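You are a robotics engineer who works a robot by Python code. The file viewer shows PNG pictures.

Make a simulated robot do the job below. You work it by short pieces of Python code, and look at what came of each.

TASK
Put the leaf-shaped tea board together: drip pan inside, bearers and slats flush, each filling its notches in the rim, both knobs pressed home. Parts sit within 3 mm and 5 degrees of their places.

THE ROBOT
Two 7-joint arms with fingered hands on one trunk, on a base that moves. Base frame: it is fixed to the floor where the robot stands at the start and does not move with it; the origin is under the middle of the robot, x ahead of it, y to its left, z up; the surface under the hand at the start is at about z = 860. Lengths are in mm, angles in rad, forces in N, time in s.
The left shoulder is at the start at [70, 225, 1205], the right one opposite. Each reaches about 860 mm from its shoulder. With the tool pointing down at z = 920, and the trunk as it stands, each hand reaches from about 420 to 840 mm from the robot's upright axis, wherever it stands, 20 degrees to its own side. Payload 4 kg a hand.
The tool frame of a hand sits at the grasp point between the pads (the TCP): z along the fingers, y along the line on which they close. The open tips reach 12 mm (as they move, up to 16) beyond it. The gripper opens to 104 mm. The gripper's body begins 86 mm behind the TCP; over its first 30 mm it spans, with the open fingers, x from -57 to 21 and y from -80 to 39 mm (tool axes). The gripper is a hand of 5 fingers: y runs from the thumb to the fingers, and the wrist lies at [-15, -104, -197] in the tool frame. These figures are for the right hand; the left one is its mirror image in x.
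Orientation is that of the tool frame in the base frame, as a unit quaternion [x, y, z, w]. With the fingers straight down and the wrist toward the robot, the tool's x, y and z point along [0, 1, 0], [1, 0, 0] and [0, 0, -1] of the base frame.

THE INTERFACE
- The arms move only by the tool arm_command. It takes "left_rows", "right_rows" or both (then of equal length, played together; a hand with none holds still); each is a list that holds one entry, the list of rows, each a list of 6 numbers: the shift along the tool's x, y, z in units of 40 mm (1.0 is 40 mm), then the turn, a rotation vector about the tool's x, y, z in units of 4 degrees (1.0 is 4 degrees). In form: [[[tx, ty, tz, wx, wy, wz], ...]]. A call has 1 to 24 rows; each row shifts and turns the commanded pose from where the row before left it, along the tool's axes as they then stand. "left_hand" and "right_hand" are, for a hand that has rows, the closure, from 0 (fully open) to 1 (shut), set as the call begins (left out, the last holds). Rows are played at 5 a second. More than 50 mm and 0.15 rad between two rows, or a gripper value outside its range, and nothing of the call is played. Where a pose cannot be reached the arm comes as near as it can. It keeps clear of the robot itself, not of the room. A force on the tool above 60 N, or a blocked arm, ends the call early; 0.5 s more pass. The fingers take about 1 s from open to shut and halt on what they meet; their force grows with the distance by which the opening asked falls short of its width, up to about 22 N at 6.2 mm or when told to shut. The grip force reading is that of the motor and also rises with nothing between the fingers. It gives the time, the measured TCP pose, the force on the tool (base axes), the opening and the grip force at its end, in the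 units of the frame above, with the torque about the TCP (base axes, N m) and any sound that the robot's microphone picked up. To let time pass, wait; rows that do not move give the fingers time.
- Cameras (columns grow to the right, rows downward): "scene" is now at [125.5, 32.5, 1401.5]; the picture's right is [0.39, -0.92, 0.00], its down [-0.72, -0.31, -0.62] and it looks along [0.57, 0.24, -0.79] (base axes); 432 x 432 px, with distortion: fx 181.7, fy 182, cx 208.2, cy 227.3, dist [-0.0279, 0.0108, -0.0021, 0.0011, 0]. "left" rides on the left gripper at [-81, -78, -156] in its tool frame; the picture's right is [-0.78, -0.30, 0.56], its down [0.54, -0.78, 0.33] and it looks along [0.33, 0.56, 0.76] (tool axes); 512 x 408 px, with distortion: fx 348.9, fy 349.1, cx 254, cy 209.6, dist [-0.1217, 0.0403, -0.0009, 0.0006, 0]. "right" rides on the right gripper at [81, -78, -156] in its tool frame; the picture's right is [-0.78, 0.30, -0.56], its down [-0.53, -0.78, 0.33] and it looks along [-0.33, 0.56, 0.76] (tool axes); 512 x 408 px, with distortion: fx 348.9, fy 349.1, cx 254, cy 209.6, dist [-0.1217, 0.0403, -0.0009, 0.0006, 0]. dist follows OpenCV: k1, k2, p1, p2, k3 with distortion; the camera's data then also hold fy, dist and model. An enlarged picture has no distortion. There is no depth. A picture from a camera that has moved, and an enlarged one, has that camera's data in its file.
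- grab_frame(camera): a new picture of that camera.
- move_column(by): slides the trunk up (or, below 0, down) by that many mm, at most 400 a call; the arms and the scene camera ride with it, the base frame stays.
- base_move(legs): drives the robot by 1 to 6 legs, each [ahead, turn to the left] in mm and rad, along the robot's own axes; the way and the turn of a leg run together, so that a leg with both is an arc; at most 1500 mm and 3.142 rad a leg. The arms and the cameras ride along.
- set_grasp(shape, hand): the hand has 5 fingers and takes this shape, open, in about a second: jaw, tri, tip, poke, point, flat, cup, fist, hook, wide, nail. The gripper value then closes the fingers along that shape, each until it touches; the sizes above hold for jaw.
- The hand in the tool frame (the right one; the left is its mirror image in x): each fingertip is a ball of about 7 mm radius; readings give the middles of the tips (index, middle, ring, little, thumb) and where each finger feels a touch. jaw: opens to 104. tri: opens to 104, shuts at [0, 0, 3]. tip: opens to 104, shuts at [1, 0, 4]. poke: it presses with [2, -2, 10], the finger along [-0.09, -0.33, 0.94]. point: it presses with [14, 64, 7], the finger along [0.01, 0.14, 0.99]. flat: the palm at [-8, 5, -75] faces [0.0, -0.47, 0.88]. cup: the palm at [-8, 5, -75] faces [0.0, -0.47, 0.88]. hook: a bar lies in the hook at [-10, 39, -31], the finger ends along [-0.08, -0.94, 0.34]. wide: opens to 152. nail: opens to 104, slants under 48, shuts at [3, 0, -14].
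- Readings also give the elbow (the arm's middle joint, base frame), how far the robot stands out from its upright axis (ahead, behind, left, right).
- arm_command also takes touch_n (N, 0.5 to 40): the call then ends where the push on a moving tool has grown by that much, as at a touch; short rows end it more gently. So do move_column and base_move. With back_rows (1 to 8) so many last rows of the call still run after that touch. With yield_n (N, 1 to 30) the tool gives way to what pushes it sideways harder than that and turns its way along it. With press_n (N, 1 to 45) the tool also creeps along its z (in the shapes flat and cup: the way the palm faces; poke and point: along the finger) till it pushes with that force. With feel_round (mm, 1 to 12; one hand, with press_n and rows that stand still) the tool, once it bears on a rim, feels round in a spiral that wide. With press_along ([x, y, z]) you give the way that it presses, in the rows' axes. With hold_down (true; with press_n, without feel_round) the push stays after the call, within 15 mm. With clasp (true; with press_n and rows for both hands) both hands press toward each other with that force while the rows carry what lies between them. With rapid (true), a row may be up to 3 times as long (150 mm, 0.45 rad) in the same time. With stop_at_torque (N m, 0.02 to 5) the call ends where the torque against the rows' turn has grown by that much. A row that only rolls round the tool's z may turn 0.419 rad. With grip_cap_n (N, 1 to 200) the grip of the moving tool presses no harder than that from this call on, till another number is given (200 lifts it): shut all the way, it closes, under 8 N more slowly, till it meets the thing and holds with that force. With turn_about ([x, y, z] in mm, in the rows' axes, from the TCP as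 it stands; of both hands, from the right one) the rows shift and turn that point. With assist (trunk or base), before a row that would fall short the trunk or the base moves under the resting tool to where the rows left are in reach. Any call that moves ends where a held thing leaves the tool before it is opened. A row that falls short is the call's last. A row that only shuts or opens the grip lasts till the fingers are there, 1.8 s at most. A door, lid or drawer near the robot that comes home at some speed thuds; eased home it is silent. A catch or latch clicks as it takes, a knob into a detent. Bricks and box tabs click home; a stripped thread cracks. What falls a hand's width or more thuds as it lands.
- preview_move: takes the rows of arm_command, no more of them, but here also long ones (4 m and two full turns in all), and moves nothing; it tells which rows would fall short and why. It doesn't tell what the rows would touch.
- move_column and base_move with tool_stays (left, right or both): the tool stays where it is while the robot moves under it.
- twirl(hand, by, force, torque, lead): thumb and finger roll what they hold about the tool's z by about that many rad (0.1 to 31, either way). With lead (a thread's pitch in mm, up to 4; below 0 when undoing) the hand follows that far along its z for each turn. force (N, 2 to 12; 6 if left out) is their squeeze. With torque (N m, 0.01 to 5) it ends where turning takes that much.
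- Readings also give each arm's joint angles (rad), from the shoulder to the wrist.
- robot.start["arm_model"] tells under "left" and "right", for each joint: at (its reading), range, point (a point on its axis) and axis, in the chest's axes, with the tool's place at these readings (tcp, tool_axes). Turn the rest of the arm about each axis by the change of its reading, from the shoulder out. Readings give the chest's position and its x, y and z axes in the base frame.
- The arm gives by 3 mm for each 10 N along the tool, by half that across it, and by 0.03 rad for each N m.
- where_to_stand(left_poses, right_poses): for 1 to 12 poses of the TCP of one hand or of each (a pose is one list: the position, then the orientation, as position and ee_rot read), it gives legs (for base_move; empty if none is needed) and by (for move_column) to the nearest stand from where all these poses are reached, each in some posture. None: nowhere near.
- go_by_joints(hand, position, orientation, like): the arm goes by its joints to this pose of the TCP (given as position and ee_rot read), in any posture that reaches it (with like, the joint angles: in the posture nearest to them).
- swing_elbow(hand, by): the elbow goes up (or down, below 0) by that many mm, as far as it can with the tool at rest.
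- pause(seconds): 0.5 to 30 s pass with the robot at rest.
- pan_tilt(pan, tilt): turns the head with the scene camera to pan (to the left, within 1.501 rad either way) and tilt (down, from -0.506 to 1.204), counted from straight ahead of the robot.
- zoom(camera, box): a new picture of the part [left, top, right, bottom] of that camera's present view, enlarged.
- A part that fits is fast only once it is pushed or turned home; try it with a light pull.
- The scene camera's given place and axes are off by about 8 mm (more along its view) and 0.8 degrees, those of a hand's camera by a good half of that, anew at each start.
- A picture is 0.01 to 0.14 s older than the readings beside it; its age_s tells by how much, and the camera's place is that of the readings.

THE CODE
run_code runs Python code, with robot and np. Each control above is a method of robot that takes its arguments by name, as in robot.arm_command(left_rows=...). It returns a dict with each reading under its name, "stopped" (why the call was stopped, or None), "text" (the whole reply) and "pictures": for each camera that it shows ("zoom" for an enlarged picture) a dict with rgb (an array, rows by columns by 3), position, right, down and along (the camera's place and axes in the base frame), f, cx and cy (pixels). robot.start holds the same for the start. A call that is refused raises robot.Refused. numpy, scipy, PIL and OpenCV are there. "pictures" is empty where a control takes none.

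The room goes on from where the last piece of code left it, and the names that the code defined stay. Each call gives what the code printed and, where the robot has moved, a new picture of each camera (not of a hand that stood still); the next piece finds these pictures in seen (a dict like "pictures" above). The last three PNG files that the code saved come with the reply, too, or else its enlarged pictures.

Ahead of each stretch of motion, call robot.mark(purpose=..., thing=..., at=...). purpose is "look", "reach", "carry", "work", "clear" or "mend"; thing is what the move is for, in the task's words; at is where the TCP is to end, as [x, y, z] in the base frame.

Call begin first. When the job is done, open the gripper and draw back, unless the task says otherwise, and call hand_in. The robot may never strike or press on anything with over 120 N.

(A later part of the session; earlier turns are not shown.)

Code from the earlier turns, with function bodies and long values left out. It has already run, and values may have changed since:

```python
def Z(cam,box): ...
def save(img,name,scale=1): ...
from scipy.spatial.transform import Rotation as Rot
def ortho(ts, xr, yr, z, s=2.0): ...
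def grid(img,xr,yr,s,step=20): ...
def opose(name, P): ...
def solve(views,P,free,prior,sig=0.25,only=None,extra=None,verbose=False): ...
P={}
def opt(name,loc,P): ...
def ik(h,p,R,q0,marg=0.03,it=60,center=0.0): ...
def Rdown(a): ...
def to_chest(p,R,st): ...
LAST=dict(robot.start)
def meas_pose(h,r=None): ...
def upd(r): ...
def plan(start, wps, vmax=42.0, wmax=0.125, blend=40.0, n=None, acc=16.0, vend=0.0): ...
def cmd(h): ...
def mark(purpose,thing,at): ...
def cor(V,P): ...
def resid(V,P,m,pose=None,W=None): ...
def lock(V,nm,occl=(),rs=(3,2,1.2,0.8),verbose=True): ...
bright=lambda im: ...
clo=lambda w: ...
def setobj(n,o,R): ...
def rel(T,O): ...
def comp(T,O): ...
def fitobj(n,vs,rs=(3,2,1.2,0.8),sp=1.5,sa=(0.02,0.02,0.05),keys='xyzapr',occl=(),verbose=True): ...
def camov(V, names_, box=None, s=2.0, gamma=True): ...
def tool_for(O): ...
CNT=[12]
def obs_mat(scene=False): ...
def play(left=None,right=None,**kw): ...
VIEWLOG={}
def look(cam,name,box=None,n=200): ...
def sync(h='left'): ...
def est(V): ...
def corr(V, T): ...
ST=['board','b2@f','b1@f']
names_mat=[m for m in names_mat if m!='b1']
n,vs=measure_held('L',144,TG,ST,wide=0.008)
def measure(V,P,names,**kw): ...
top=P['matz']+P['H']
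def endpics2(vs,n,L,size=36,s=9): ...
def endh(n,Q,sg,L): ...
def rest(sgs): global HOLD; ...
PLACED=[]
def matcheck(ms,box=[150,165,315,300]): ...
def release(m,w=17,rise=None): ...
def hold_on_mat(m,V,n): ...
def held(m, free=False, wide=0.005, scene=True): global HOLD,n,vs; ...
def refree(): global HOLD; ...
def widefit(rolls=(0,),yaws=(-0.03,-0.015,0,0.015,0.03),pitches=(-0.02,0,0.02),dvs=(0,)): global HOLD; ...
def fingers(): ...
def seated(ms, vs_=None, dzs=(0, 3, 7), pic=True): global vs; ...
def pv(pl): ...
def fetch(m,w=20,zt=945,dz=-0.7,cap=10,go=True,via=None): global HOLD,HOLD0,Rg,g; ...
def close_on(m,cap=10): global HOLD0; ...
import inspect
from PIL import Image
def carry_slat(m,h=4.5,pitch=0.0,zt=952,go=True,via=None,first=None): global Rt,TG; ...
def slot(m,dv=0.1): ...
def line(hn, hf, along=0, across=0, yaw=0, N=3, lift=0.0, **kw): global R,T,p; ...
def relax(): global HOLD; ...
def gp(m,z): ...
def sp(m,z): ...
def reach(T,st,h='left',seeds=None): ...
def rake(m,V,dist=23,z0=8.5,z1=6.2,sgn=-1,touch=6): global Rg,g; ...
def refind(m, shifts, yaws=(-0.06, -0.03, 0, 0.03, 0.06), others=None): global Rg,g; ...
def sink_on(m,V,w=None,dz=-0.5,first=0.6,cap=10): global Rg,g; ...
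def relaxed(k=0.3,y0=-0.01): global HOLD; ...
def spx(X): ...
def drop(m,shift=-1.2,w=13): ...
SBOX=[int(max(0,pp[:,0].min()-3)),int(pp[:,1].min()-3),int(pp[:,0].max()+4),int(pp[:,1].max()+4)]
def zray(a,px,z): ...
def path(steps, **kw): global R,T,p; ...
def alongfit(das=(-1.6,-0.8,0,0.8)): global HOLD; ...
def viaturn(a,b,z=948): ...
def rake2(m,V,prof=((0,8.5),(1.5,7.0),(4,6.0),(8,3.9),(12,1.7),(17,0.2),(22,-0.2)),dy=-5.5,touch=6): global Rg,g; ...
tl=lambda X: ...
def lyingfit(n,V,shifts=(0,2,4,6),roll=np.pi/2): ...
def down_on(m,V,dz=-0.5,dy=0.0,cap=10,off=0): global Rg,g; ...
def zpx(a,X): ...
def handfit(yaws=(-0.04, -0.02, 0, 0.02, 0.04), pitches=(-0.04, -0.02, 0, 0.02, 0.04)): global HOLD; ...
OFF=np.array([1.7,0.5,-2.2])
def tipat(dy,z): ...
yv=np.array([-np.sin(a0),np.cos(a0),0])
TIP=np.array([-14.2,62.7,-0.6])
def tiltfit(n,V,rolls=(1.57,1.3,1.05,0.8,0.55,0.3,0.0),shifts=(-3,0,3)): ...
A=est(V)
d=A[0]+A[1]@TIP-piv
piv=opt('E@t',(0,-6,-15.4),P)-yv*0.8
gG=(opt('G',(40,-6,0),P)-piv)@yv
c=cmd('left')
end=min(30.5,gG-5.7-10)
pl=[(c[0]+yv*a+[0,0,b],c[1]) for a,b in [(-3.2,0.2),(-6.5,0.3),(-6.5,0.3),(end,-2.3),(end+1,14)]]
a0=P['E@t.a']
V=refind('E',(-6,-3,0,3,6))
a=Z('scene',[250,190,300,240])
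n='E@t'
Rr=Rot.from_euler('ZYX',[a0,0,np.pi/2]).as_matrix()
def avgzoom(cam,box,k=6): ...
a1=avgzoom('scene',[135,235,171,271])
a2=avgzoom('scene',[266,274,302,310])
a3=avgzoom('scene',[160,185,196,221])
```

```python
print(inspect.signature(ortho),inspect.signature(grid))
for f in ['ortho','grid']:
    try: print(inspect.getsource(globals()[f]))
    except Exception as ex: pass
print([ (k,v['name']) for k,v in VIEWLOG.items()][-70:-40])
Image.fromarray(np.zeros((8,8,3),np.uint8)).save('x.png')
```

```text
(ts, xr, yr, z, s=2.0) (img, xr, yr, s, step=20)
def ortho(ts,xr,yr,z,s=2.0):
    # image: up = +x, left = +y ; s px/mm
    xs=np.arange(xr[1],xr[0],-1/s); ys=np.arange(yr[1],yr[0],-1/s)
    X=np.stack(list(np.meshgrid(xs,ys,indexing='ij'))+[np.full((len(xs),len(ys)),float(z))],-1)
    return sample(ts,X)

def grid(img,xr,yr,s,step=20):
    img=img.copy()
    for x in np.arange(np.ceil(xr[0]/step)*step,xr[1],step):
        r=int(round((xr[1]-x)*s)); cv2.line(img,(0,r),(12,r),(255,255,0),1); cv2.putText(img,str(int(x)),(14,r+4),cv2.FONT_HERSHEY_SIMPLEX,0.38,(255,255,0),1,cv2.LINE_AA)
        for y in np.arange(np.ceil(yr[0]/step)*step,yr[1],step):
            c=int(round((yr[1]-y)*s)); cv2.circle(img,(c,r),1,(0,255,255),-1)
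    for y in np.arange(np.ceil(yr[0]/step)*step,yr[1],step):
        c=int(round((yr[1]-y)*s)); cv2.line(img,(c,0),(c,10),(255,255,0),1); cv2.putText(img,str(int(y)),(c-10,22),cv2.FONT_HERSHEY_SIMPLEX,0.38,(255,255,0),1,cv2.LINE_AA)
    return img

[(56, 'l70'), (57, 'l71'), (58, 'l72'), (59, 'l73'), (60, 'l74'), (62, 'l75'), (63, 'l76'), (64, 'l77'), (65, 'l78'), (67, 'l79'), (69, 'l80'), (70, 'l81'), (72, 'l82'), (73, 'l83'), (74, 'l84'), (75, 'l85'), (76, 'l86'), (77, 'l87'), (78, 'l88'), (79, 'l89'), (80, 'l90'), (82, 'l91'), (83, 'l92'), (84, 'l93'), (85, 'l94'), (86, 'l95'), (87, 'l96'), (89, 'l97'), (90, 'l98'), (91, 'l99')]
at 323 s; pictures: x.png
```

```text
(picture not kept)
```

```python
V2=vs[1]; print(V2['name'],V2.keys())
im=ortho(V2['ts'],(360,760),(300,700),905.4,2.0); save(grid(bright(im),(360,760),(300,700),2.0),'a.png')
```

```text
s129 dict_keys(['name', 'cam', 'pos', 'R', 'ts', 'meas'])
(V, names_, box=None, s=2.0, gamma=True)
at 323 s; pictures: a.png
```

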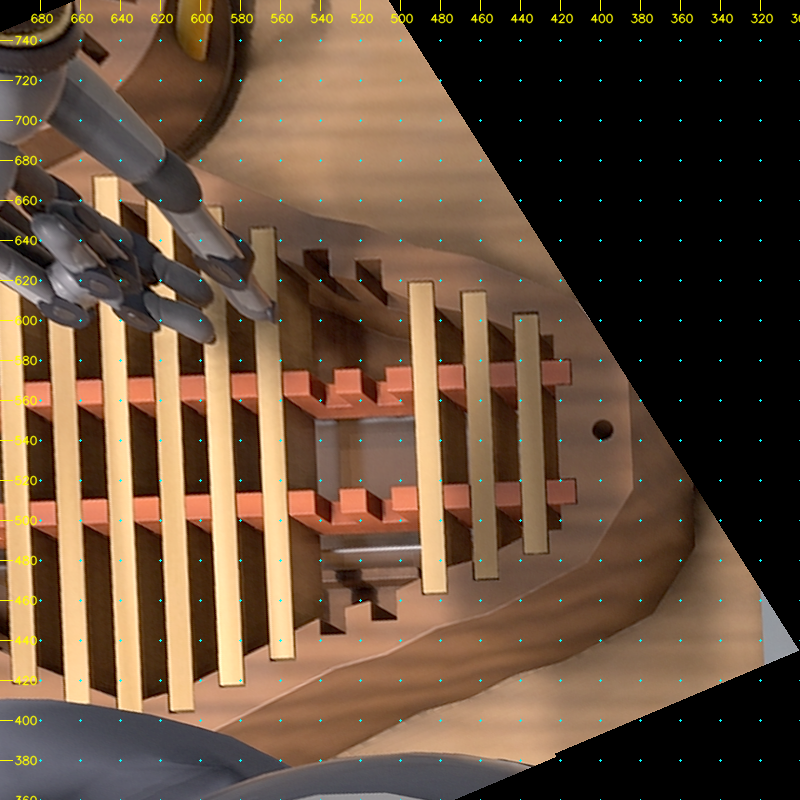

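```python
im=ortho(cor(V2,P),(440,700),(320,580),905.4,3.0); save(grid(bright(im),(440,700),(320,580),3.0),'a.png')
st=(43.4,-6.3,-0.301,1195)
def Rroll(psi,phi):
    # vertical grip whose tool y points along -psi, rolled forward (fingers down) by phi
    R0=Rdown(psi+np.pi); return R0@Rot.from_rotvec([phi,0,0]).as_matrix()
print(np.round(Rroll(0,1.3),2))
qn=np.array([1.227,0.731,-1.358,1.361,1.742,-0.986,-0.733])
for psi,pt in [(35,(603,386)),(50,(622,408)),(65,(639,430)),(80,(660,490))]:
    for phi in (68,78):
        Rr=Rroll(np.radians(psi),np.radians(phi)); res=[]
        for q0_ in [qn,np.array([0.5,0.5,-0.5,1.5,-1.0,0.5,-0.5]),np.array([0.5,0.3,0,1.5,2.5,-0.5,-2.0]),np.array([0.3,0.3,0,1.5,-2.5,0.5,1.0]),np.array([1.2,1.0,-1.3,1.5,2.0,0.5,-2.0])]:
            q,err,_=ik('left',*to_chest(np.array([*pt,915.]),Rr,st),q0_); res.append((round(float(err),1),np.round(q,2).tolist()))
        print(psi,phi,res[0],min(res[1:]))
```

```text
[[-0.   -0.27  0.96]
 [-1.    0.   -0.  ]
 [ 0.   -0.96 -0.27]]
35 68 (0.0, [1.35, 1.59, -1.73, 2.11, 0.8, -1.24, -1.49]) (0.0, [-0.14, 0.81, 0.28, 2.11, -2.71, 1.72, 1.0])
35 78 (0.0, [1.36, 1.56, -1.85, 2.16, 0.52, -1.27, -1.3]) (0.0, [0.01, 1.55, -0.5, 2.16, 0.52, -1.28, -1.31])
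50 68 (0.0, [1.4, 1.47, -1.74, 1.95, 0.87, -1.36, -1.33]) (0.0, [0.45, 1.43, -0.72, 1.95, 0.81, -1.45, -1.41])
50 78 (0.0, [1.41, 1.44, -1.85, 1.99, 0.65, -1.41, -1.16]) (0.0, [-0.02, 1.04, -0.07, 1.99, -2.82, 1.68, 1.48])
65 68 (0.0, [1.42, 1.37, -1.74, 1.75, 0.96, -1.44, -1.2]) (0.0, [0.24, 0.88, -0.02, 1.75, -2.79, 1.87, 1.41])
65 78 (0.0, [1.44, 1.32, -1.85, 1.78, 0.78, -1.5, -1.06]) (0.0, [0.26, 1.02, -0.28, 1.78, -2.81, 1.79, 1.63])
80 68 (0.0, [1.41, 1.29, -1.71, 1.42, 1.05, -1.45, -1.2]) (0.0, [0.43, 0.89, -0.08, 1.42, -2.83, 1.84, 1.47])
80 78 (0.1, [1.43, 1.24, -1.82, 1.45, 0.9, -1.5, -1.07]) (0.0, [0.83, 1.21, -1.01, 1.45, 0.67, -1.65, -1.22])
at 323 s; pictures: a.png
```

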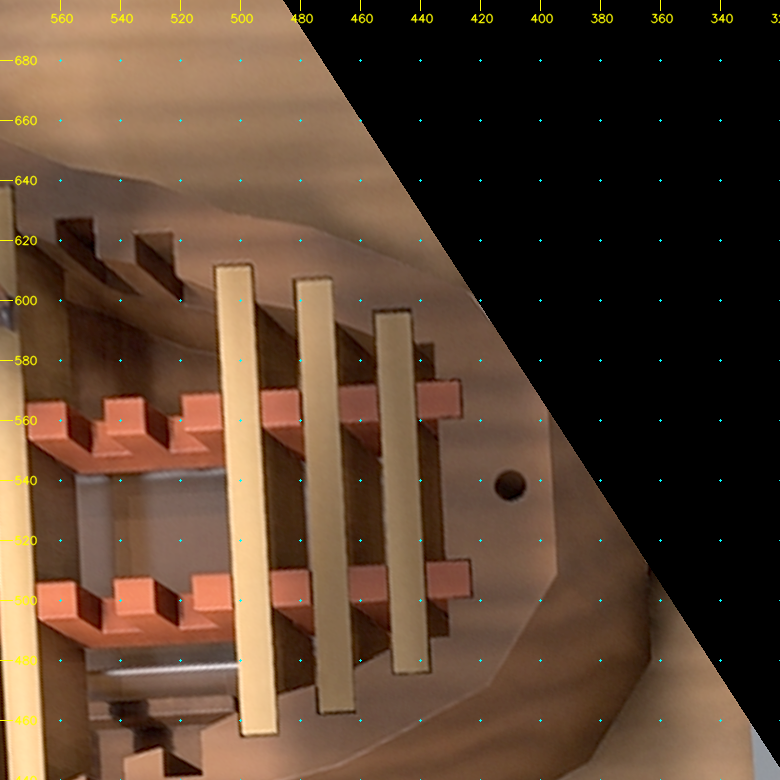

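```python
a0=P['E@t.a']; yv=np.array([-np.sin(a0),np.cos(a0),0]); Rg=Rdown(a0+np.pi/2)
g=opt('E@t',(-70,0,-7.7),P); print(g)
t=np.array([g[0],g[1],top+27]); T=corr(V,(t,Rg)); p,R=cmd('left')
pl=plan(cmd('left'),[(p+[5,0,20],R),T],blend=12,vmax=35,acc=14)
if pv(pl):
    mark('mend','slat',[g[0],g[1],P['matz']+13.5]); r=play(pl)
    r=upd(robot.set_grasp(shape='tri',hand='left'))
    r=play([(T[0]+[0,0,-z],T[1]) for z in (3,7,11,14)],lh=clo(25)); fingers()
    V=obs_mat(); lyingfit(n,V,shifts=(-1,0,1)); A=est(V)
    print('middle of the grip',tl(opt(n,(-70,0,-7.7),P)),np.round(Rot.from_matrix(A[1]@Rdown(P['E@t.a']+np.pi/2).T).as_rotvec(),4))
    save(camov(V,[n,'G','H'],[170,60,512,370],2.0),'a.png')
```

```text
[734.9843347  -14.91014086 874.26752196]
5 rows; in reach
left t 324.1 pos [735.1 -14.1 911.2] err [ 2.3  2.5 -1.5] rot err [-0.001   0.0025  0.0014] F [0.0, -0.1, -0.2] T [0.01, 0.01, 0.01] w 96.1 gf 0.1 stopped None
left t 326.3 pos [736.  -16.2 897.1] err [ 3.2  0.4 -1.6] rot err [-0.003   0.0025  0.0014] F [-0.8, -0.5, -0.1] T [0.0, -0.01, 0.0] w 34.7 gf 7.5 stopped None
grip_width: 34.7 | gripper_force: 7.5 | shape: tri | fingertips: [[-9.2, 23.3, 4.3], [9.0, 24.3, 4.5], [25.1, -8.3, -54.8], [37.1, -7.4, -61.4], [-0.3, -26.2, 2.4]] | 
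n 38 med|e| 0.056 inl 0.95
l140 [-3.0000e-04  1.3000e-03 -4.0000e-04 -1.8880e-01  1.3608e+00 -3.6590e-01] [-0.5 -0.6 -0.2  0.4 -1.1  0.2]
(23.510020390634452, 28) slid 0.2 yaw -0.0
middle of the grip [-0.3 -1.7 22.6] [-0.0053  0.0037 -0.0053]
at 326 s; pictures: scene, left, a.png
```

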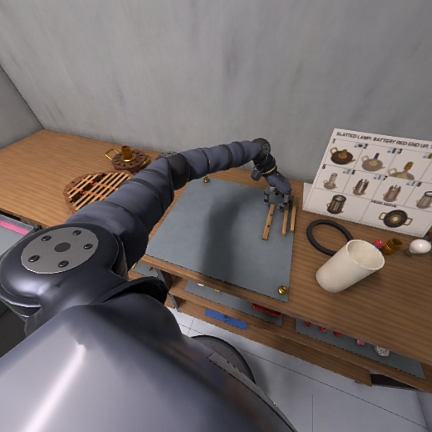

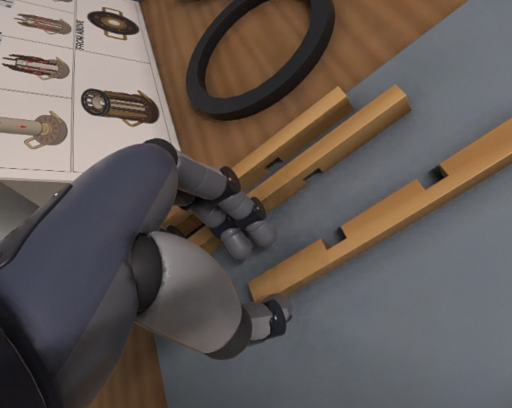

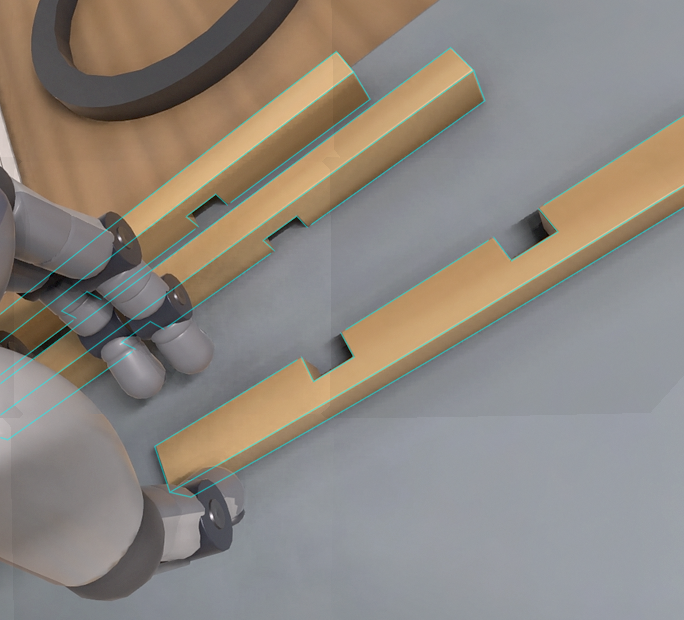

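```python
a0=P['E@t.a']; Rg=Rdown(a0+np.pi/2); g=opt('E@t',(-69,0,-7.7),P); t=np.array([g[0],g[1],P['matz']+12.6]); T=corr(V,(t,Rg))
r=play(plan(cmd('left'),[T],vmax=5,acc=4),touch_n=4)
if r['stopped']: sync()
c0=cmd('left'); r=play([c0]*2,lh=1.0,grip_cap_n=12); fingers()
V=obs_mat(); A=est(V)
O=opose(n,P); best=None
for da in (-0.05,-0.025,0,0.025,0.05):
    Q=Rot.from_rotvec([0,0,da]).as_matrix(); setobj(n,g+Q@(O[0]-g),Q@O[1]); ks=[n+'.'+k for k in 'xyar']; pr={k:(P[k],sd) for k,sd in zip(ks,(2,2,0.03,0.05))}
    for r_ in (2.5,1.5,0.8): measure(V,P,[n],r=r_); solve([V],P,ks,pr,sig=max(0.2,r_*0.15),only=[n])
    e=np.concatenate([resid(V,P,q) for q in V['meas'] if q['name']==n]); sc=float(np.exp(-(e/0.25)**2).sum())
    if best is None or sc>best[0]: best=(sc,len(e),opose(n,P))
setobj(n,*best[2]); HOLD=rel(A,opose(n,P)); print(best[:2],np.round(HOLD[0],1),np.round(HOLD[1],3),'grip centre',tl(opt(n,(-69,0,-7.7),P)))
save(camov(V,[n,'G','H'],[170,60,512,370],2.0),'a.png')
```

```text
left t 327.9 pos [734.  -13.2 882.4] err [ 2.6  2.  -0.3] rot err [-0.0002  0.0003  0.0021] F [-0.5, 0.5, 0.1] T [0.03, 0.0, -0.03] w 26.1 gf 0.0 stopped None
left t 329.2 pos [734.  -13.3 882.7] err [2.6 1.9 0. ] rot err [-0.0002  0.0003  0.0021] F [-0.3, -0.2, 0.8] T [-0.01, 0.0, 0.02] w 11.2 gf 11.9 stopped None
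grip_width: 11.2 | gripper_force: 11.9 | shape: tri | fingertips: [[-9.4, 12.6, 4.2], [8.7, 13.0, 3.8], [24.8, -7.1, -58.1], [35.5, -7.7, -64.7], [-0.5, -14.0, 2.3]] | touch: [[-9.3, 7.5, 4.0], [9.7, 8.0, 2.9], -, -, [0.2, -8.9, 3.4]]
n 33 med|e| 0.048 inl 0.94
l141 [ 0.0012  0.0006 -0.0011 -0.0401  0.3821 -0.4682] [-0.2 -0.5 -1.   0.9 -0.7  0.3]
(20.01825373246949, 26) [-68.6  -8.3   7.5] [[-1.     0.002  0.01 ]
 [-0.01  -0.003 -1.   ]
 [-0.001 -1.     0.003]] grip centre [0.3 0.1 7.6]
at 329 s; pictures: scene, left, a.png
```

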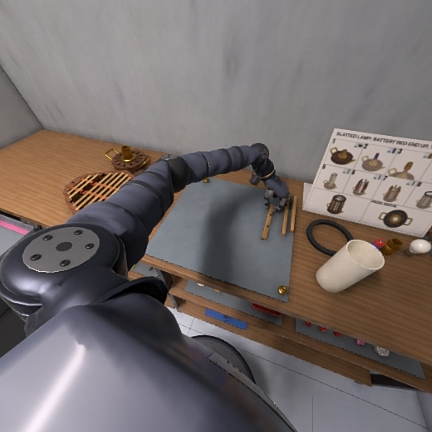

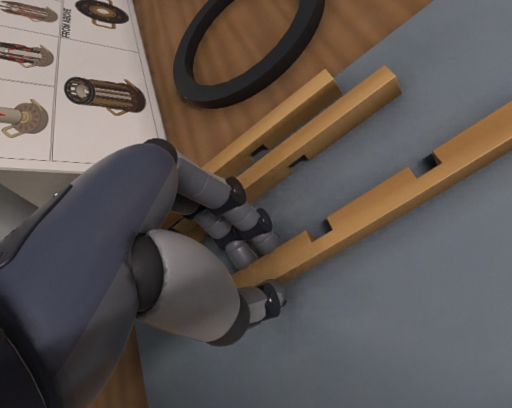

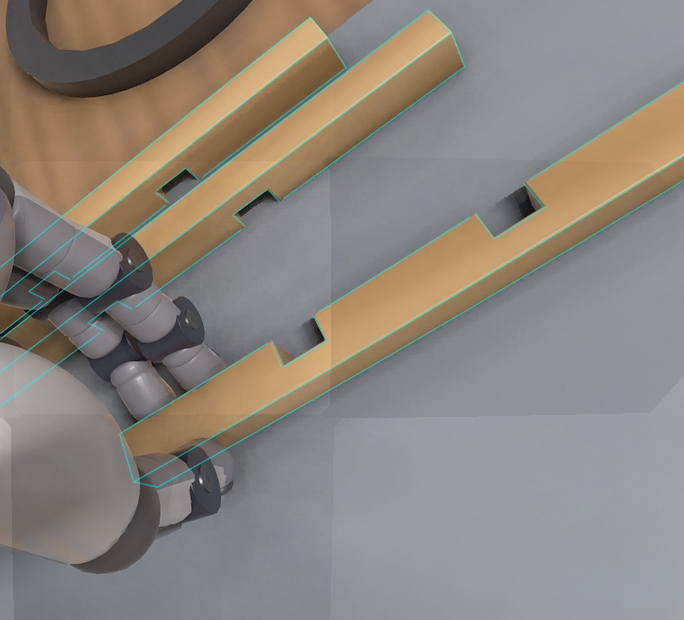

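```python
c0=cmd('left'); dn=(c0[0]+[0,0,-1.7],c0[1])
r=play([c0,dn],lh=clo(18),touch_n=5)
if r['stopped']: sync(); dn=cmd('left')
r=play([dn]*2,lh=1.0,grip_cap_n=12); fingers()
V=obs_mat(); A=est(V)
def heldlying(V):
    global HOLD
    O=opose(n,P); best=None; g=est(V)[0]
    for da in (-0.05,-0.025,0,0.025,0.05):
        Q=Rot.from_rotvec([0,0,da]).as_matrix(); setobj(n,g+Q@(O[0]-g),Q@O[1]); ks=[n+'.'+k for k in 'xyar']; pr={k:(P[k],sd) for k,sd in zip(ks,(2,2,0.03,0.05))}
        for r_ in (2.5,1.5,0.8): measure(V,P,[n],r=r_); solve([V],P,ks,pr,sig=max(0.2,r_*0.15),only=[n])
        e=np.concatenate([resid(V,P,q) for q in V['meas'] if q['name']==n]); sc=float(np.exp(-(e/0.25)**2).sum())
        if best is None or sc>best[0]: best=(sc,len(e),opose(n,P))
    setobj(n,*best[2]); HOLD=rel(est(V),opose(n,P)); print(best[:2],np.round(HOLD[0],1),np.round(HOLD[1],3),'grip centre',tl(opt(n,(-69,0,-7.7),P)))
heldlying(V)
save(camov(V,[n,'G','H'],[170,60,512,370],2.0),'a.png')
```

```text
left t 330.4 pos [733.5 -13.6 882.1] err [2.1 1.6 1.1] rot err [ 0.0018 -0.0017  0.0021] F [0.4, 0.6, 2.3] T [0.08, 0.03, 0.0] w 17.4 gf 0.1 stopped None
left t 331.3 pos [732.4 -15.1 881.8] err [1.  0.1 0.8] rot err [0.0038 0.0004 0.0021] F [-1.2, 0.2, 2.0] T [0.04, 0.02, -0.02] w 10.3 gf 12.0 stopped None
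grip_width: 10.3 | gripper_force: 12.0 | shape: tri | fingertips: [[-8.2, 12.5, 4.0], [8.8, 11.6, 4.2], [24.2, -6.0, -58.1], [36.5, -8.4, -65.6], [0.2, -14.0, 3.2]] | touch: [[-7.7, 8.2, 6.2], [9.4, 7.2, 5.0], -, -, [0.2, -11.5, 4.4]]
n 32 med|e| 0.032 inl 1.00
l142 [ 3.000e-04  1.600e-03 -7.000e-04 -1.039e-01 -5.270e-01  1.937e-01] [ 0.7  1.5 -1.1 -0.3 -0.9  0. ]
(22.048624229932923, 26) [-67.7  -9.2   6.6] [[-1.     0.002  0.009]
 [-0.009 -0.015 -1.   ]
 [-0.002 -1.     0.015]] grip centre [ 1.2 -0.9  6.6]
at 331 s; pictures: scene, a.png
```

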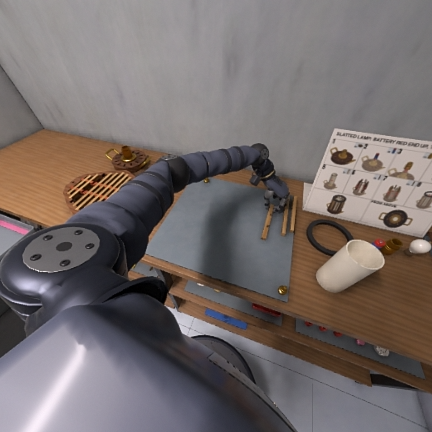

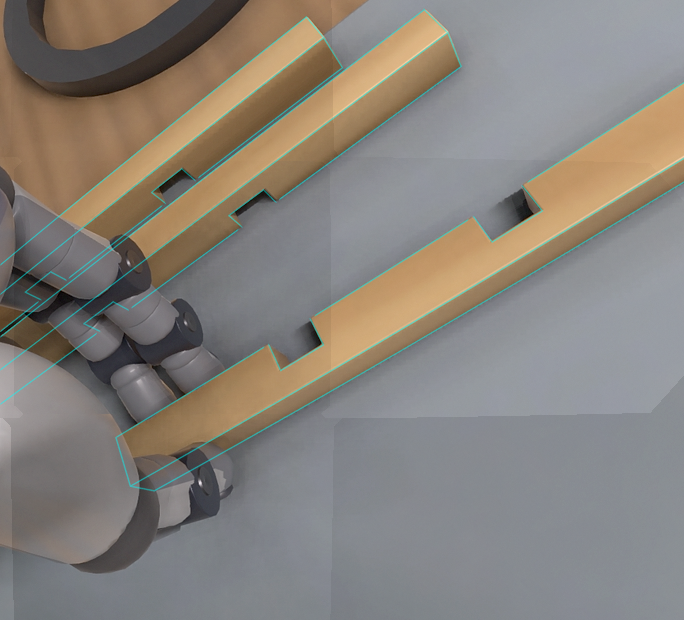

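```python
psi=np.radians(70); Rs=Rroll(psi,np.radians(80)); ps=np.array([646,450,915.5]); p,R=cmd('left')
wps=[(p+[0,0,22],R),(p+[-6,35,58],R),(np.array([660,320,955]),Rroll(np.radians(73),np.radians(72))),(ps+[2,-12,34],Rs),(ps+[0,0,22],Rs)]
pl=plan(cmd('left'),wps,blend=25,vmax=40,wmax=0.125,acc=10)
print(len(pl)); print(np.round([x[0] for x in pl]))
if pv(pl):
    mark('mend','slat',ps); r=play(pl); fingers(); print(LAST['left_joint angles'])
    i=CNT[0];CNT[0]+=1; vs=[look('left','l%d'%i),look('scene','s%d'%i,[100,160,200,240],72)]
    for V in vs: lock(V,ST+PLACED,verbose=True,rs=(3,2,1.2,0.8))
    V=vs[0]; n='E@r'; setobj(n,*comp(est(V),HOLD))
    save(camov(V,[n,'board'],[100,0,512,408],2.0),'a.png'); save(camov(vs[1],[n],[100,160,200,240],8.0),'b.png')
```

```text
20
[[731. -15. 887.]
 [731. -14. 901.]
 [729.   2. 920.]
 [724.  26. 937.]
 [718.  54. 941.]
 [712.  81. 942.]
 [706. 109. 944.]
 [700. 137. 945.]
 [694. 165. 947.]
 [688. 193. 948.]
 [682. 221. 950.]
 [676. 249. 951.]
 [669. 276. 953.]
 [663. 304. 954.]
 [658. 337. 954.]
 [654. 375. 952.]
 [651. 409. 951.]
 [648. 434. 949.]
 [647. 446. 942.]
 [646. 450. 938.]]
20 rows; in reach
left t 335.8 pos [646.6 450.3 937.8] err [0.6 0.3 0.3] rot err [-0.0008 -0.0002  0.0025] F [0.3, 0.5, 0.6] T [0.0, -0.01, 0.02] w 10.1 gf 12.3 stopped None
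grip_width: 10.1 | gripper_force: 12.3 | shape: tri | fingertips: [[-9.3, 12.0, 4.7], [8.8, 11.6, 4.2], [25.4, -4.6, -65.6], [37.1, -5.8, -70.4], [0.2, -14.0, 3.2]] | touch: [[-8.4, 7.4, 3.6], [8.7, 7.2, 3.5], -, -, [-0.1, -9.0, 2.9]]
[1.522, 1.297, -1.916, 1.703, 0.815, -1.525, -1.037]
n 115 med|e| 0.121 inl 0.94
l143 [ 2.300e-03  1.000e-04 -6.000e-04  6.826e-01 -3.851e-01  1.162e-01] [-0.7 -0.2 -1.  -0.8 -0.5 -0.6]
n 194 med|e| 0.130 inl 0.91
s143 [ 0.     -0.0007 -0.0007  0.4656 -0.0203 -0.2848] []
at 336 s; pictures: scene, left, a.png, b.png
```

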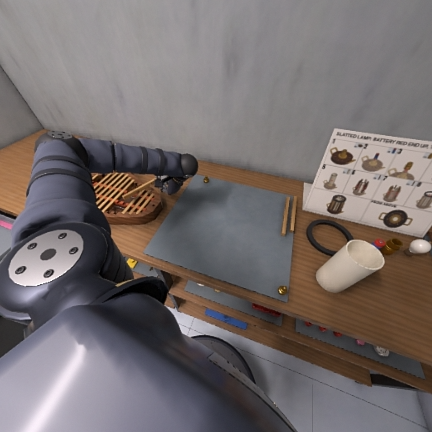

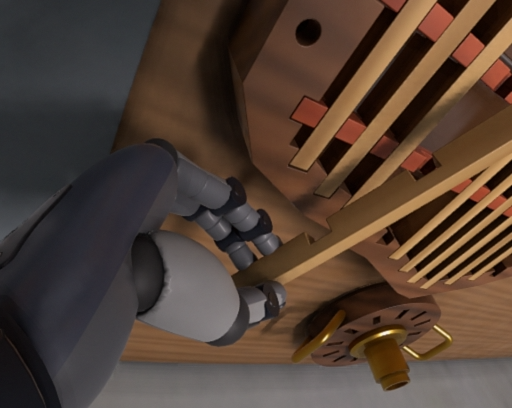

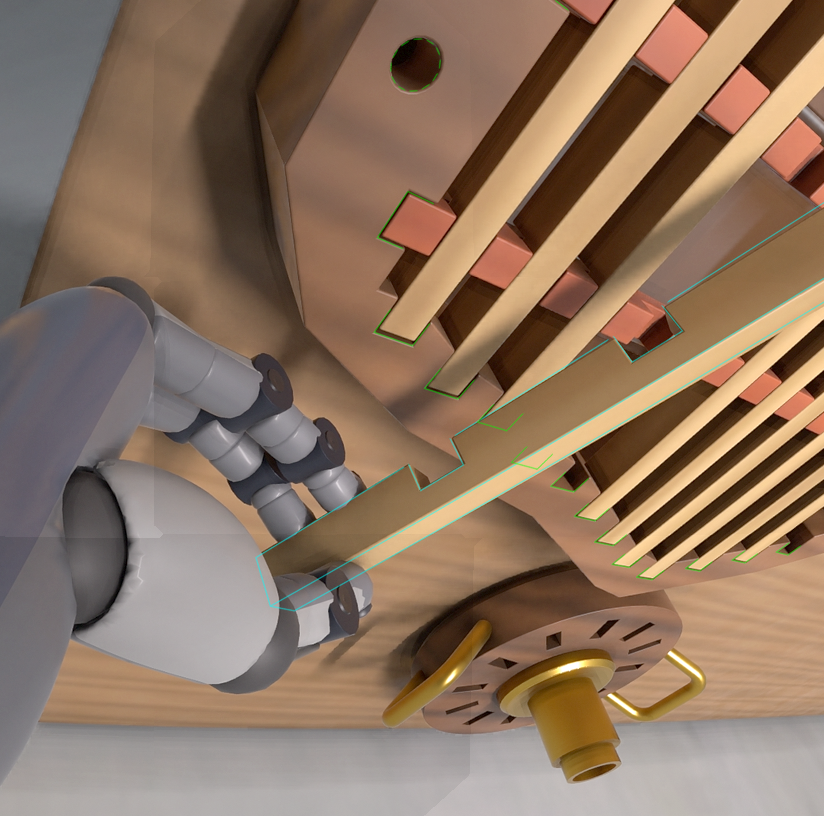

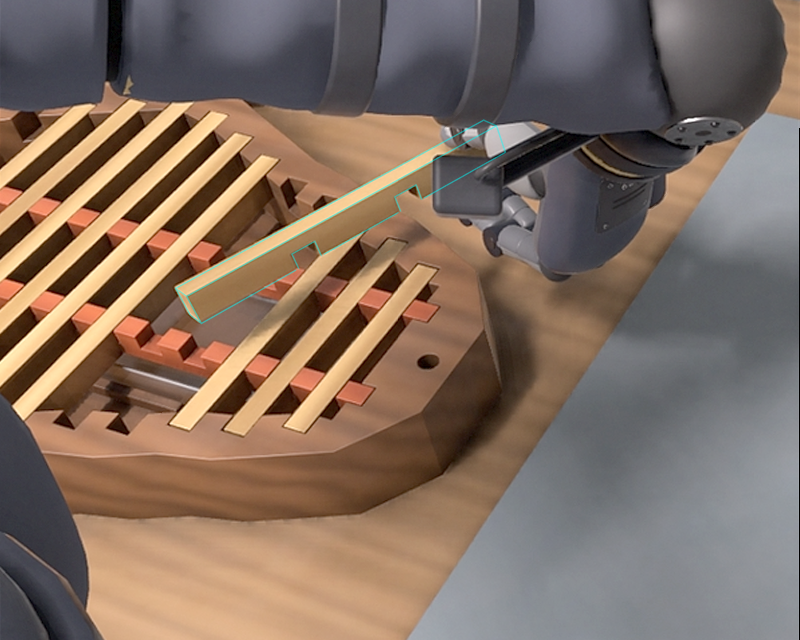

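```python
fitobj(n,vs,rs=(2,1.2,0.7),verbose=False,sa=(0.03,0.03,0.1)); A=est(V)
cs=np.array([opt(n,(x,-6,-15.4),P) for x in (-45,0,90)]); print('foot edge',np.round(cs,1),'roll',P[n+'.r'])
dz=cs[:,2].min()-905.4; c=cmd('left')
r=play([(c[0]+[0,0,-z],c[1]) for z in (7,14,dz-3,dz-1,dz+0.2)],touch_n=3)
if r['stopped']: sync()
fingers()
if not r['stopped'] or abs(meas_pose('left')[0][2]-(A[0][2]-dz))<3:
    c=cmd('left'); r=play([c]*2,lh=clo(22)); fingers()
    i=CNT[0];CNT[0]+=1; vs=[look('left','l%d'%i),look('scene','s%d'%i,[100,160,200,240],72)]
    for V in vs: lock(V,ST+PLACED,verbose=False,rs=(3,2,1.2,0.8))
    V=vs[0]; a0=P[n+'.a']; piv=opt(n,(0,-6,-15.4),P); n='E@u'; setobj(n,np.array([piv[0]-6*np.sin(a0),piv[1]+6*np.cos(a0),905.4+15.4]),Rot.from_euler('Z',a0).as_matrix())
    fitobj(n,vs,rs=(3,2,1.2,0.7),verbose=False,sa=(0.03,0.03,0.1)); print([round(float(P[n+'.'+k]),3) for k in 'xyzapr'])
    save(camov(V,[n],[100,0,512,408],2.0),'a.png'); save(camov(vs[1],[n],[100,160,200,240],8.0),'b.png')
```

```text
foot edge [[628.4 469.3 928.1]
 [586.1 484.6 928.8]
 [501.5 515.3 930.3]] roll 0.12732593586933008
left t 337.3 pos [646.  449.1 915.4] err [ 0.  -0.9  0.8] rot err [-0.0036  0.0003  0.0025] F [-0.2, 0.4, -0.8] T [-0.03, -0.04, 0.01] w 10.7 gf 11.8 stopped None
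grip_width: 10.7 | gripper_force: 11.8 | shape: tri | fingertips: [[-8.4, 10.5, 3.9], [8.8, 11.6, 4.2], [26.2, -3.7, -65.9], [37.1, -5.8, -70.4], [1.2, -13.9, 3.2]] | touch: [[-8.3, 7.2, 3.7], [8.9, 6.9, 3.8], -, -, [1.5, -9.3, 2.2]]
left t 339.0 pos [646.2 449.1 915.3] err [ 0.2 -0.9  0.7] rot err [-0.0036  0.0003  0.0025] F [0.2, 0.0, -0.2] T [-0.02, 0.02, 0.03] w 20.4 gf 0.1 stopped None
grip_width: 20.4 | gripper_force: 0.1 | shape: tri | fingertips: [[-9.2, 17.9, 4.2], [8.9, 19.0, 2.9], [24.8, -7.3, -57.8], [36.9, -8.4, -64.6], [0.4, -18.4, 2.7]] | 
[584.56, 478.011, 921.318, 2.811, -0.006, -0.021]
at 339 s; pictures: scene, left, a.png, b.png
```

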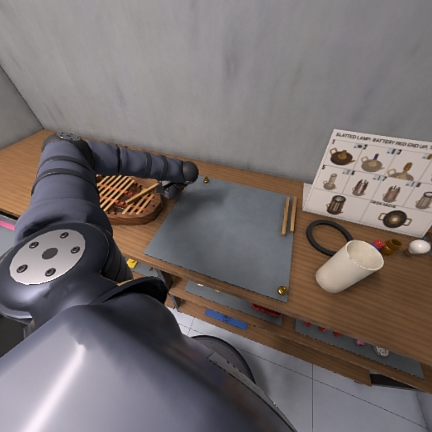

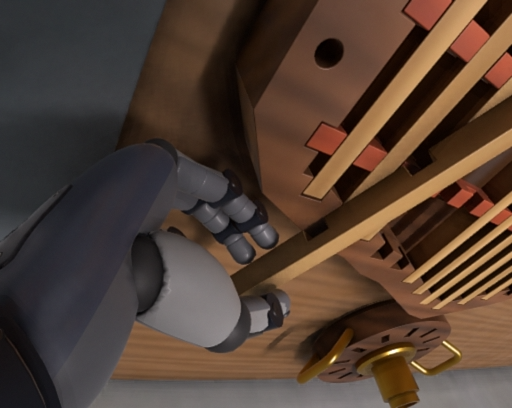

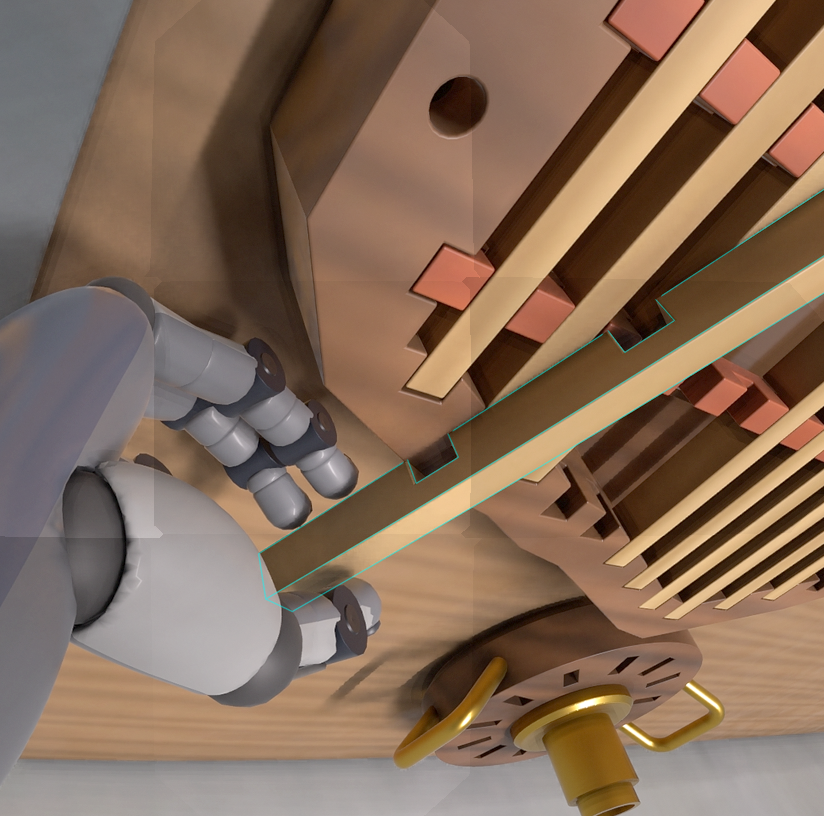

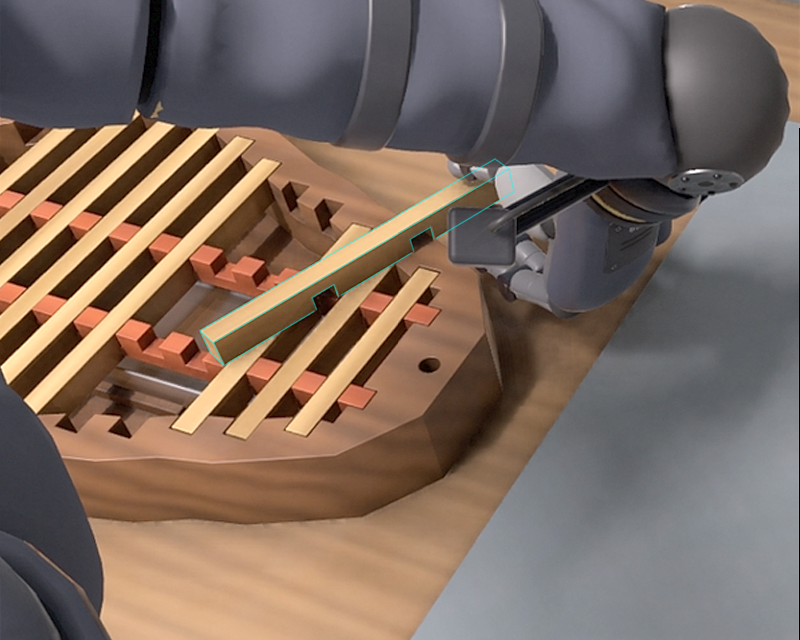

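```python
aE=P['E@u.a']-np.pi; cE=opose('E@u',P)[0].copy(); setobj('E@u',np.array([cE[0],cE[1],905.4+15.4]),Rot.from_euler('Z',aE).as_matrix())
Rg=Rdown(aE+np.pi/2); p,R=cmd('left'); back=-R[:,2]; back[2]=0
Rm=Rot.from_rotvec(np.array([np.cos(psi),np.sin(psi),-1])/np.sqrt(2)*np.pi/2).as_matrix()@R
Rm2=Rot.from_rotvec(-np.array([np.cos(psi),np.sin(psi),-1])/np.sqrt(2)*np.pi/2).as_matrix()@R
print(np.round(Rm,2),np.round(Rm2,2))
Rmid_=Rm if Rm[0,1]>0 else Rm2
t=np.array([cE[0],cE[1],920.8+13])
wps=[(p+back*24,R),(p+back*30+[0,0,35],R),(np.array([612,440,985]),Rmid_),(t+[2,-3,18],Rg),(t,Rg)]
pl=plan(cmd('left'),wps,blend=14,vmax=35,wmax=0.14,acc=12)
print(len(pl)); q=np.array(LAST['left_joint angles'])
for X in pl:
    q,err,J=ik('left',*to_chest(*X,st),q)
    low=min((X[0]+X[1]@np.array(v))[2] for v in [(0,50,-60),(0,35,-15),(0,20,12),(0,-20,12),(57,41,-86),(-81,-78,-156)])
    print(np.round(X[0]),round(err,1),np.round(q,2),round(low))
pv(pl)
Image.fromarray(np.zeros((8,8,3),np.uint8)).save('x.png')
```

```text
[[-0.24 -0.63  0.74]
 [-0.66  0.66  0.35]
 [-0.71 -0.41 -0.58]] [[ 0.24  0.91 -0.34]
 [ 0.66  0.1   0.74]
 [ 0.71 -0.41 -0.58]]
28
[644. 443. 915.] 0.0 [ 1.52  1.27 -1.95  1.7   0.81 -1.51 -1.  ] 876
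[638. 429. 919.] 0.0 [ 1.52  1.26 -1.95  1.74  0.82 -1.55 -0.97] 880
[636. 423. 945.] 0.0 [ 1.57  1.28 -1.92  1.78  0.84 -1.61 -0.99] 906
[634. 424. 952.] 0.0 [ 1.58  1.29 -1.9   1.79  0.84 -1.63 -0.89] 914
[632. 425. 956.] 0.0 [ 1.58  1.29 -1.89  1.78  0.84 -1.63 -0.77] 919
[630. 427. 959.] 0.0 [ 1.58  1.3  -1.87  1.78  0.83 -1.63 -0.66] 924
[628. 428. 962.] 0.0 [ 1.58  1.31 -1.85  1.78  0.83 -1.64 -0.54] 930
[626. 430. 965.] 0.0 [ 1.58  1.32 -1.83  1.78  0.83 -1.64 -0.42] 938
[624. 431. 968.] 0.0 [ 1.58  1.33 -1.82  1.78  0.82 -1.65 -0.3 ] 944
[621. 433. 971.] 0.0 [ 1.58  1.34 -1.8   1.78  0.82 -1.65 -0.19] 950
[619. 435. 974.] 0.0 [ 1.58  1.36 -1.78  1.79  0.81 -1.66 -0.07] 956
[617. 436. 977.] 0.0 [ 1.59  1.37 -1.77  1.79  0.81 -1.67  0.05] 960
[615. 438. 980.] 0.0 [ 1.59  1.39 -1.75  1.8   0.8  -1.67  0.16] 964
[613. 439. 983.] 0.0 [ 1.59  1.41 -1.74  1.81  0.8  -1.68  0.28] 968
[611. 441. 984.] 0.0 [ 1.59  1.42 -1.73  1.81  0.8  -1.68  0.4 ] 969
[609. 444. 981.] 0.0 [ 1.59  1.44 -1.72  1.8   0.8  -1.68  0.52] 967
[607. 448. 978.] 0.0 [ 1.58  1.46 -1.71  1.8   0.81 -1.68  0.64] 964
[604. 451. 975.] 0.0 [ 1.58  1.48 -1.7   1.8   0.82 -1.67  0.76] 962
[602. 454. 972.] 0.0 [ 1.58  1.5  -1.7   1.8   0.83 -1.67  0.88] 960
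[600. 457. 969.] 0.0 [ 1.57  1.52 -1.69  1.8   0.84 -1.66  1.  ] 957
[598. 460. 966.] 0.0 [ 1.57  1.54 -1.69  1.81  0.85 -1.65  1.13] 954
[596. 463. 964.] 0.0 [ 1.57  1.57 -1.69  1.82  0.86 -1.63  1.25] 952
[593. 466. 961.] 0.0 [ 1.57  1.6  -1.69  1.83  0.87 -1.62  1.38] 949
[591. 469. 958.] 0.0 [ 1.57  1.62 -1.69  1.84  0.88 -1.6   1.51] 946
[589. 472. 955.] 0.0 [ 1.57  1.65 -1.7   1.85  0.89 -1.58  1.63] 943
[587. 474. 952.] 0.0 [ 1.57  1.68 -1.71  1.87  0.89 -1.56  1.75] 940
[585. 477. 941.] 0.0 [ 1.55  1.68 -1.73  1.86  0.88 -1.53  1.8 ] 929
[585. 478. 934.] 0.0 [ 1.54  1.68 -1.74  1.86  0.88 -1.51  1.81] 922
28 rows; in reach
at 339 s; pictures: scene, x.png
```

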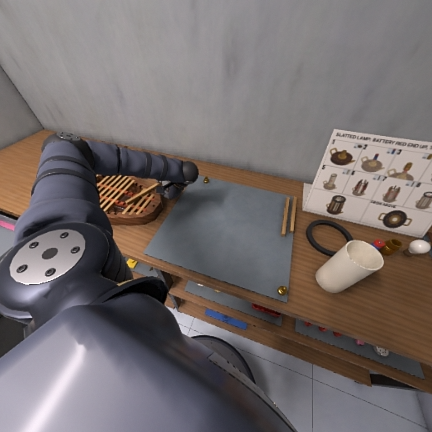

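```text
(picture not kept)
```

```python
pl2=[(p+back*8,R),(p+back*19,R),(p+back*27+[0,0,8],R)]+pl[2:]
mark('mend','slat',[cE[0],cE[1],920.3]); r=play(pl2,lh=None); fingers()
i=CNT[0];CNT[0]+=1; vs=[look('left','l%d'%i),look('scene','s%d'%i,SBOX,72)]
for V in vs: lock(V,ST+PLACED,occl=['E@u'],verbose=False,rs=(3,2,1.2,0.8))
V=vs[0]; n='E@u'; fitobj(n,vs,rs=(3,2,1.2,0.7),verbose=False,sa=(0.03,0.01,0.02)); print([round(float(P[n+'.'+k]),3) for k in 'xyzapr'])
A=est(V); print('middle in tool',tl(opose(n,P)[0]),np.round(Rot.from_matrix(A[1]@Rdown(P[n+'.a']+np.pi/2).T).as_rotvec(),4))
save(camov(V,[n],[170,60,512,370],2.0),'a.png')
```

```text
left t 345.8 pos [585.7 477.  932.9] err [ 1.1 -1.  -0.9] rot err [0.0043 0.0013 0.0037] F [0.2, 0.7, 0.3] T [-0.01, -0.02, 0.02] w 20.5 gf 0.0 stopped None
grip_width: 20.5 | gripper_force: 0.0 | shape: tri | fingertips: [[-9.2, 17.9, 4.2], [8.9, 19.0, 2.9], [25.3, -6.7, -54.9], [36.4, -8.3, -61.1], [0.4, -18.4, 2.7]] | 
[584.633, 477.992, 921.18, -0.34, 0.001, 0.006]
middle in tool [ 0.9  0.3 12.2] [0.005  0.002  0.0142]
at 346 s; pictures: scene, left, a.png
```

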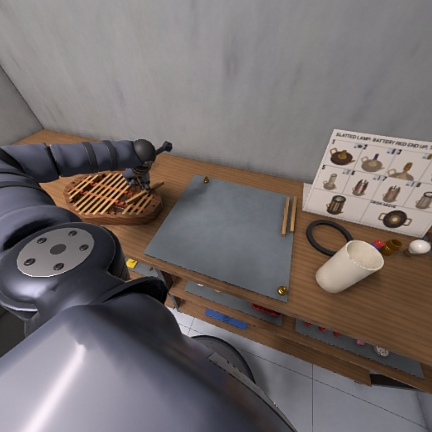

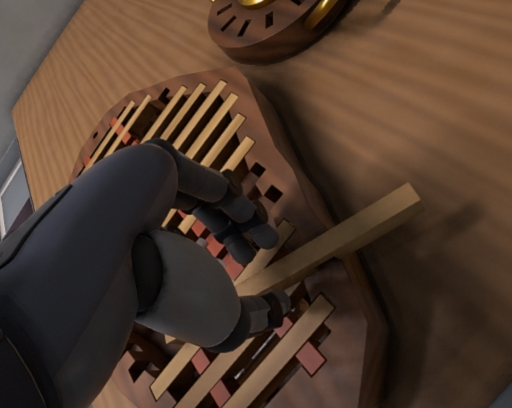

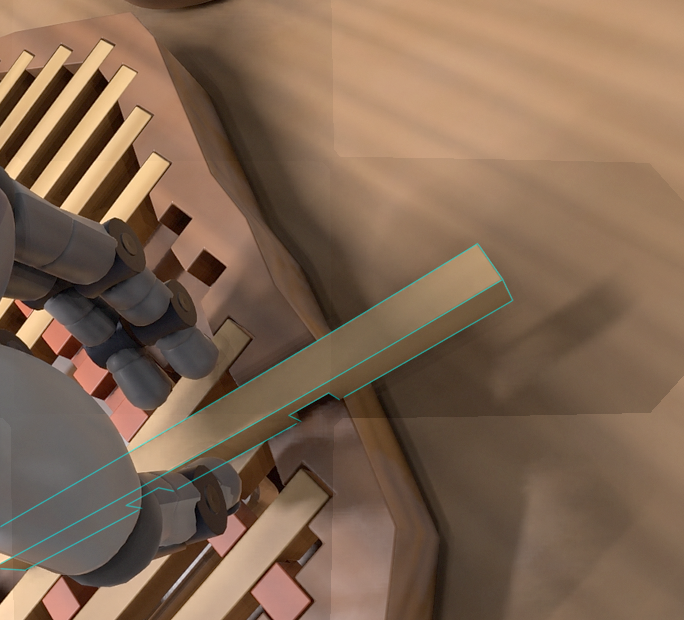

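```python
g=opose(n,P)[0].copy(); Rg=Rdown(P[n+'.a']+np.pi/2); t=np.array([g[0],g[1],920.8-0.6]); T=corr(V,(t,Rg)); mark('reach','slat',t)
r=play(plan(cmd('left'),[T],vmax=5,acc=4),touch_n=4)
if r['stopped']: sync()
c0=cmd('left'); r=play([c0]*2,lh=1.0,grip_cap_n=10); fingers()
i=CNT[0];CNT[0]+=1; vs=[look('left','l%d'%i),look('scene','s%d'%i,SBOX,72)]
for V in vs: lock(V,ST+PLACED,occl=['E@u'],verbose=False,rs=(3,2,1.2,0.8))
V=vs[0]; TG=slot('E'); Rt=TG[1]; HOLD0=rel(est(V),opose(n,P))
e=handfit(pitches=(0,)); HOLD0=HOLD; print(np.round(HOLD[0],2)); save(camov(V,[n],[170,60,512,370],2.0),'a.png')
```

```text
left t 347.0 pos [583.8 478.  919.2] err [ 0.  -0.6 -1.4] rot err [0.0007 0.0006 0.0014] F [0.3, 0.2, -0.5] T [0.01, -0.03, 0.01] w 20.5 gf 0.0 stopped None
left t 348.6 pos [583.8 478.1 919.2] err [ 0.  -0.5 -1.4] rot err [0.0007 0.0006 0.0014] F [0.0, -0.4, -0.5] T [0.0, 0.02, 0.02] w 7.9 gf 10.5 stopped None
grip_width: 7.9 | gripper_force: 10.5 | shape: tri | fingertips: [[-8.8, 10.4, 3.5], [9.0, 11.2, 4.4], [24.8, -6.4, -62.4], [35.5, -8.2, -66.9], [-0.7, -11.2, 2.9]] | touch: [[-9.3, 6.1, 3.9], [9.2, 6.5, 3.1], -, -, [-0.4, -6.8, 3.0]]
score 72/105
 hold vs grasp [ 0.1   0.98 -0.55] [-0.0161  0.0035 -0.0634]
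 -x end (along, across, bottom height) [ 57.1  -12.77   1.47]  +x end [ 42.2  -84.48   0.57]  yaw,pitch,roll [-0.4097  0.005  -0.0577]
[-0.22  1.1  -2.04]
at 349 s; pictures: scene, left, a.png
```

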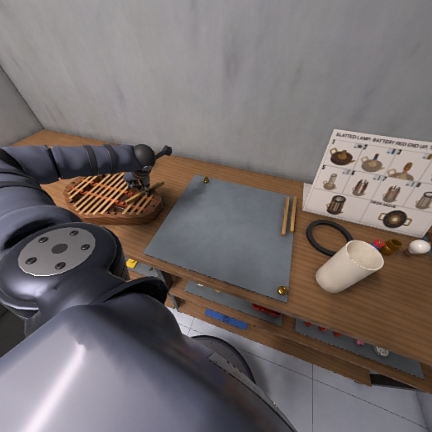

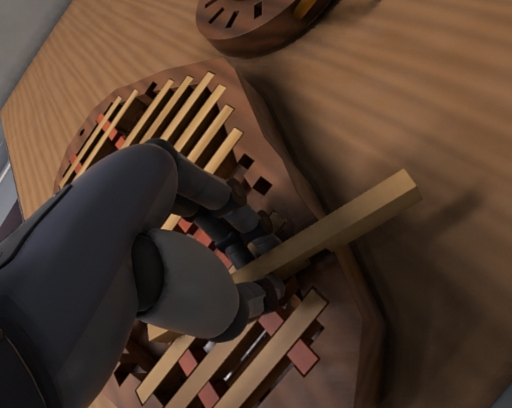

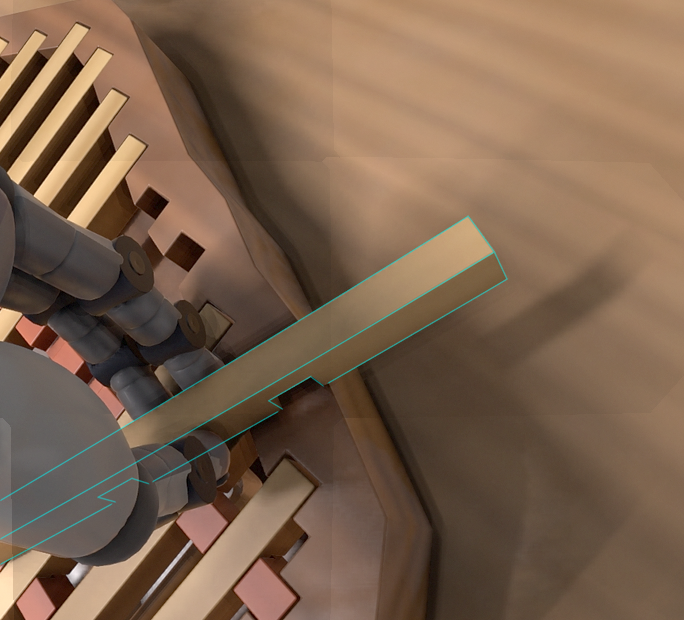

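```python
HOLD=(HOLD[0]+[0,-0.8,0],HOLD[1]); L=180
T=tool_for(comp(TG,(np.array([-0.8,0,P['H']+5.5]),Rot.from_euler('Y',0.008).as_matrix()))); T=corr(V,T); p,R=cmd('left')
pl=plan(cmd('left'),[(p+[0,0,11],R),(T[0]+[0,0,5],T[1]),T],blend=6,vmax=25,wmax=0.1,acc=8)
if pv(pl):
    mark('carry','slat',T[0]+[0,0,-12]); r=play(pl); e=held('E')
```

```text
8 rows; in reach
left t 350.5 pos [531.8 523.9 923.9] err [ 1.  -0.5 -1.2] rot err [0.0062 0.0034 0.0061] F [0.5, 0.5, -0.1] T [-0.03, 0.06, 0.0] w 6.4 gf 10.4 stopped None
E@147 score 81/113 [('l147', 39, 0.05), ('s147', 74, 0.09)] sd yaw 0.0016 pitch 0.0021
 -x end (along, across, bottom height) [-0.48  1.76  6.61]  +x end [-0.5  -0.32  4.86]  yaw,pitch,roll [-0.0116  0.0097  0.0425]
 hold vs grasp [-0.38 -0.63 -0.03] [-0.0163 -0.0006  0.0383] tool-cmd [ 0.6  -0.74 -0.67] [0.0054 0.0042 0.0065]
at 351 s; pictures: scene, left, a.png
```

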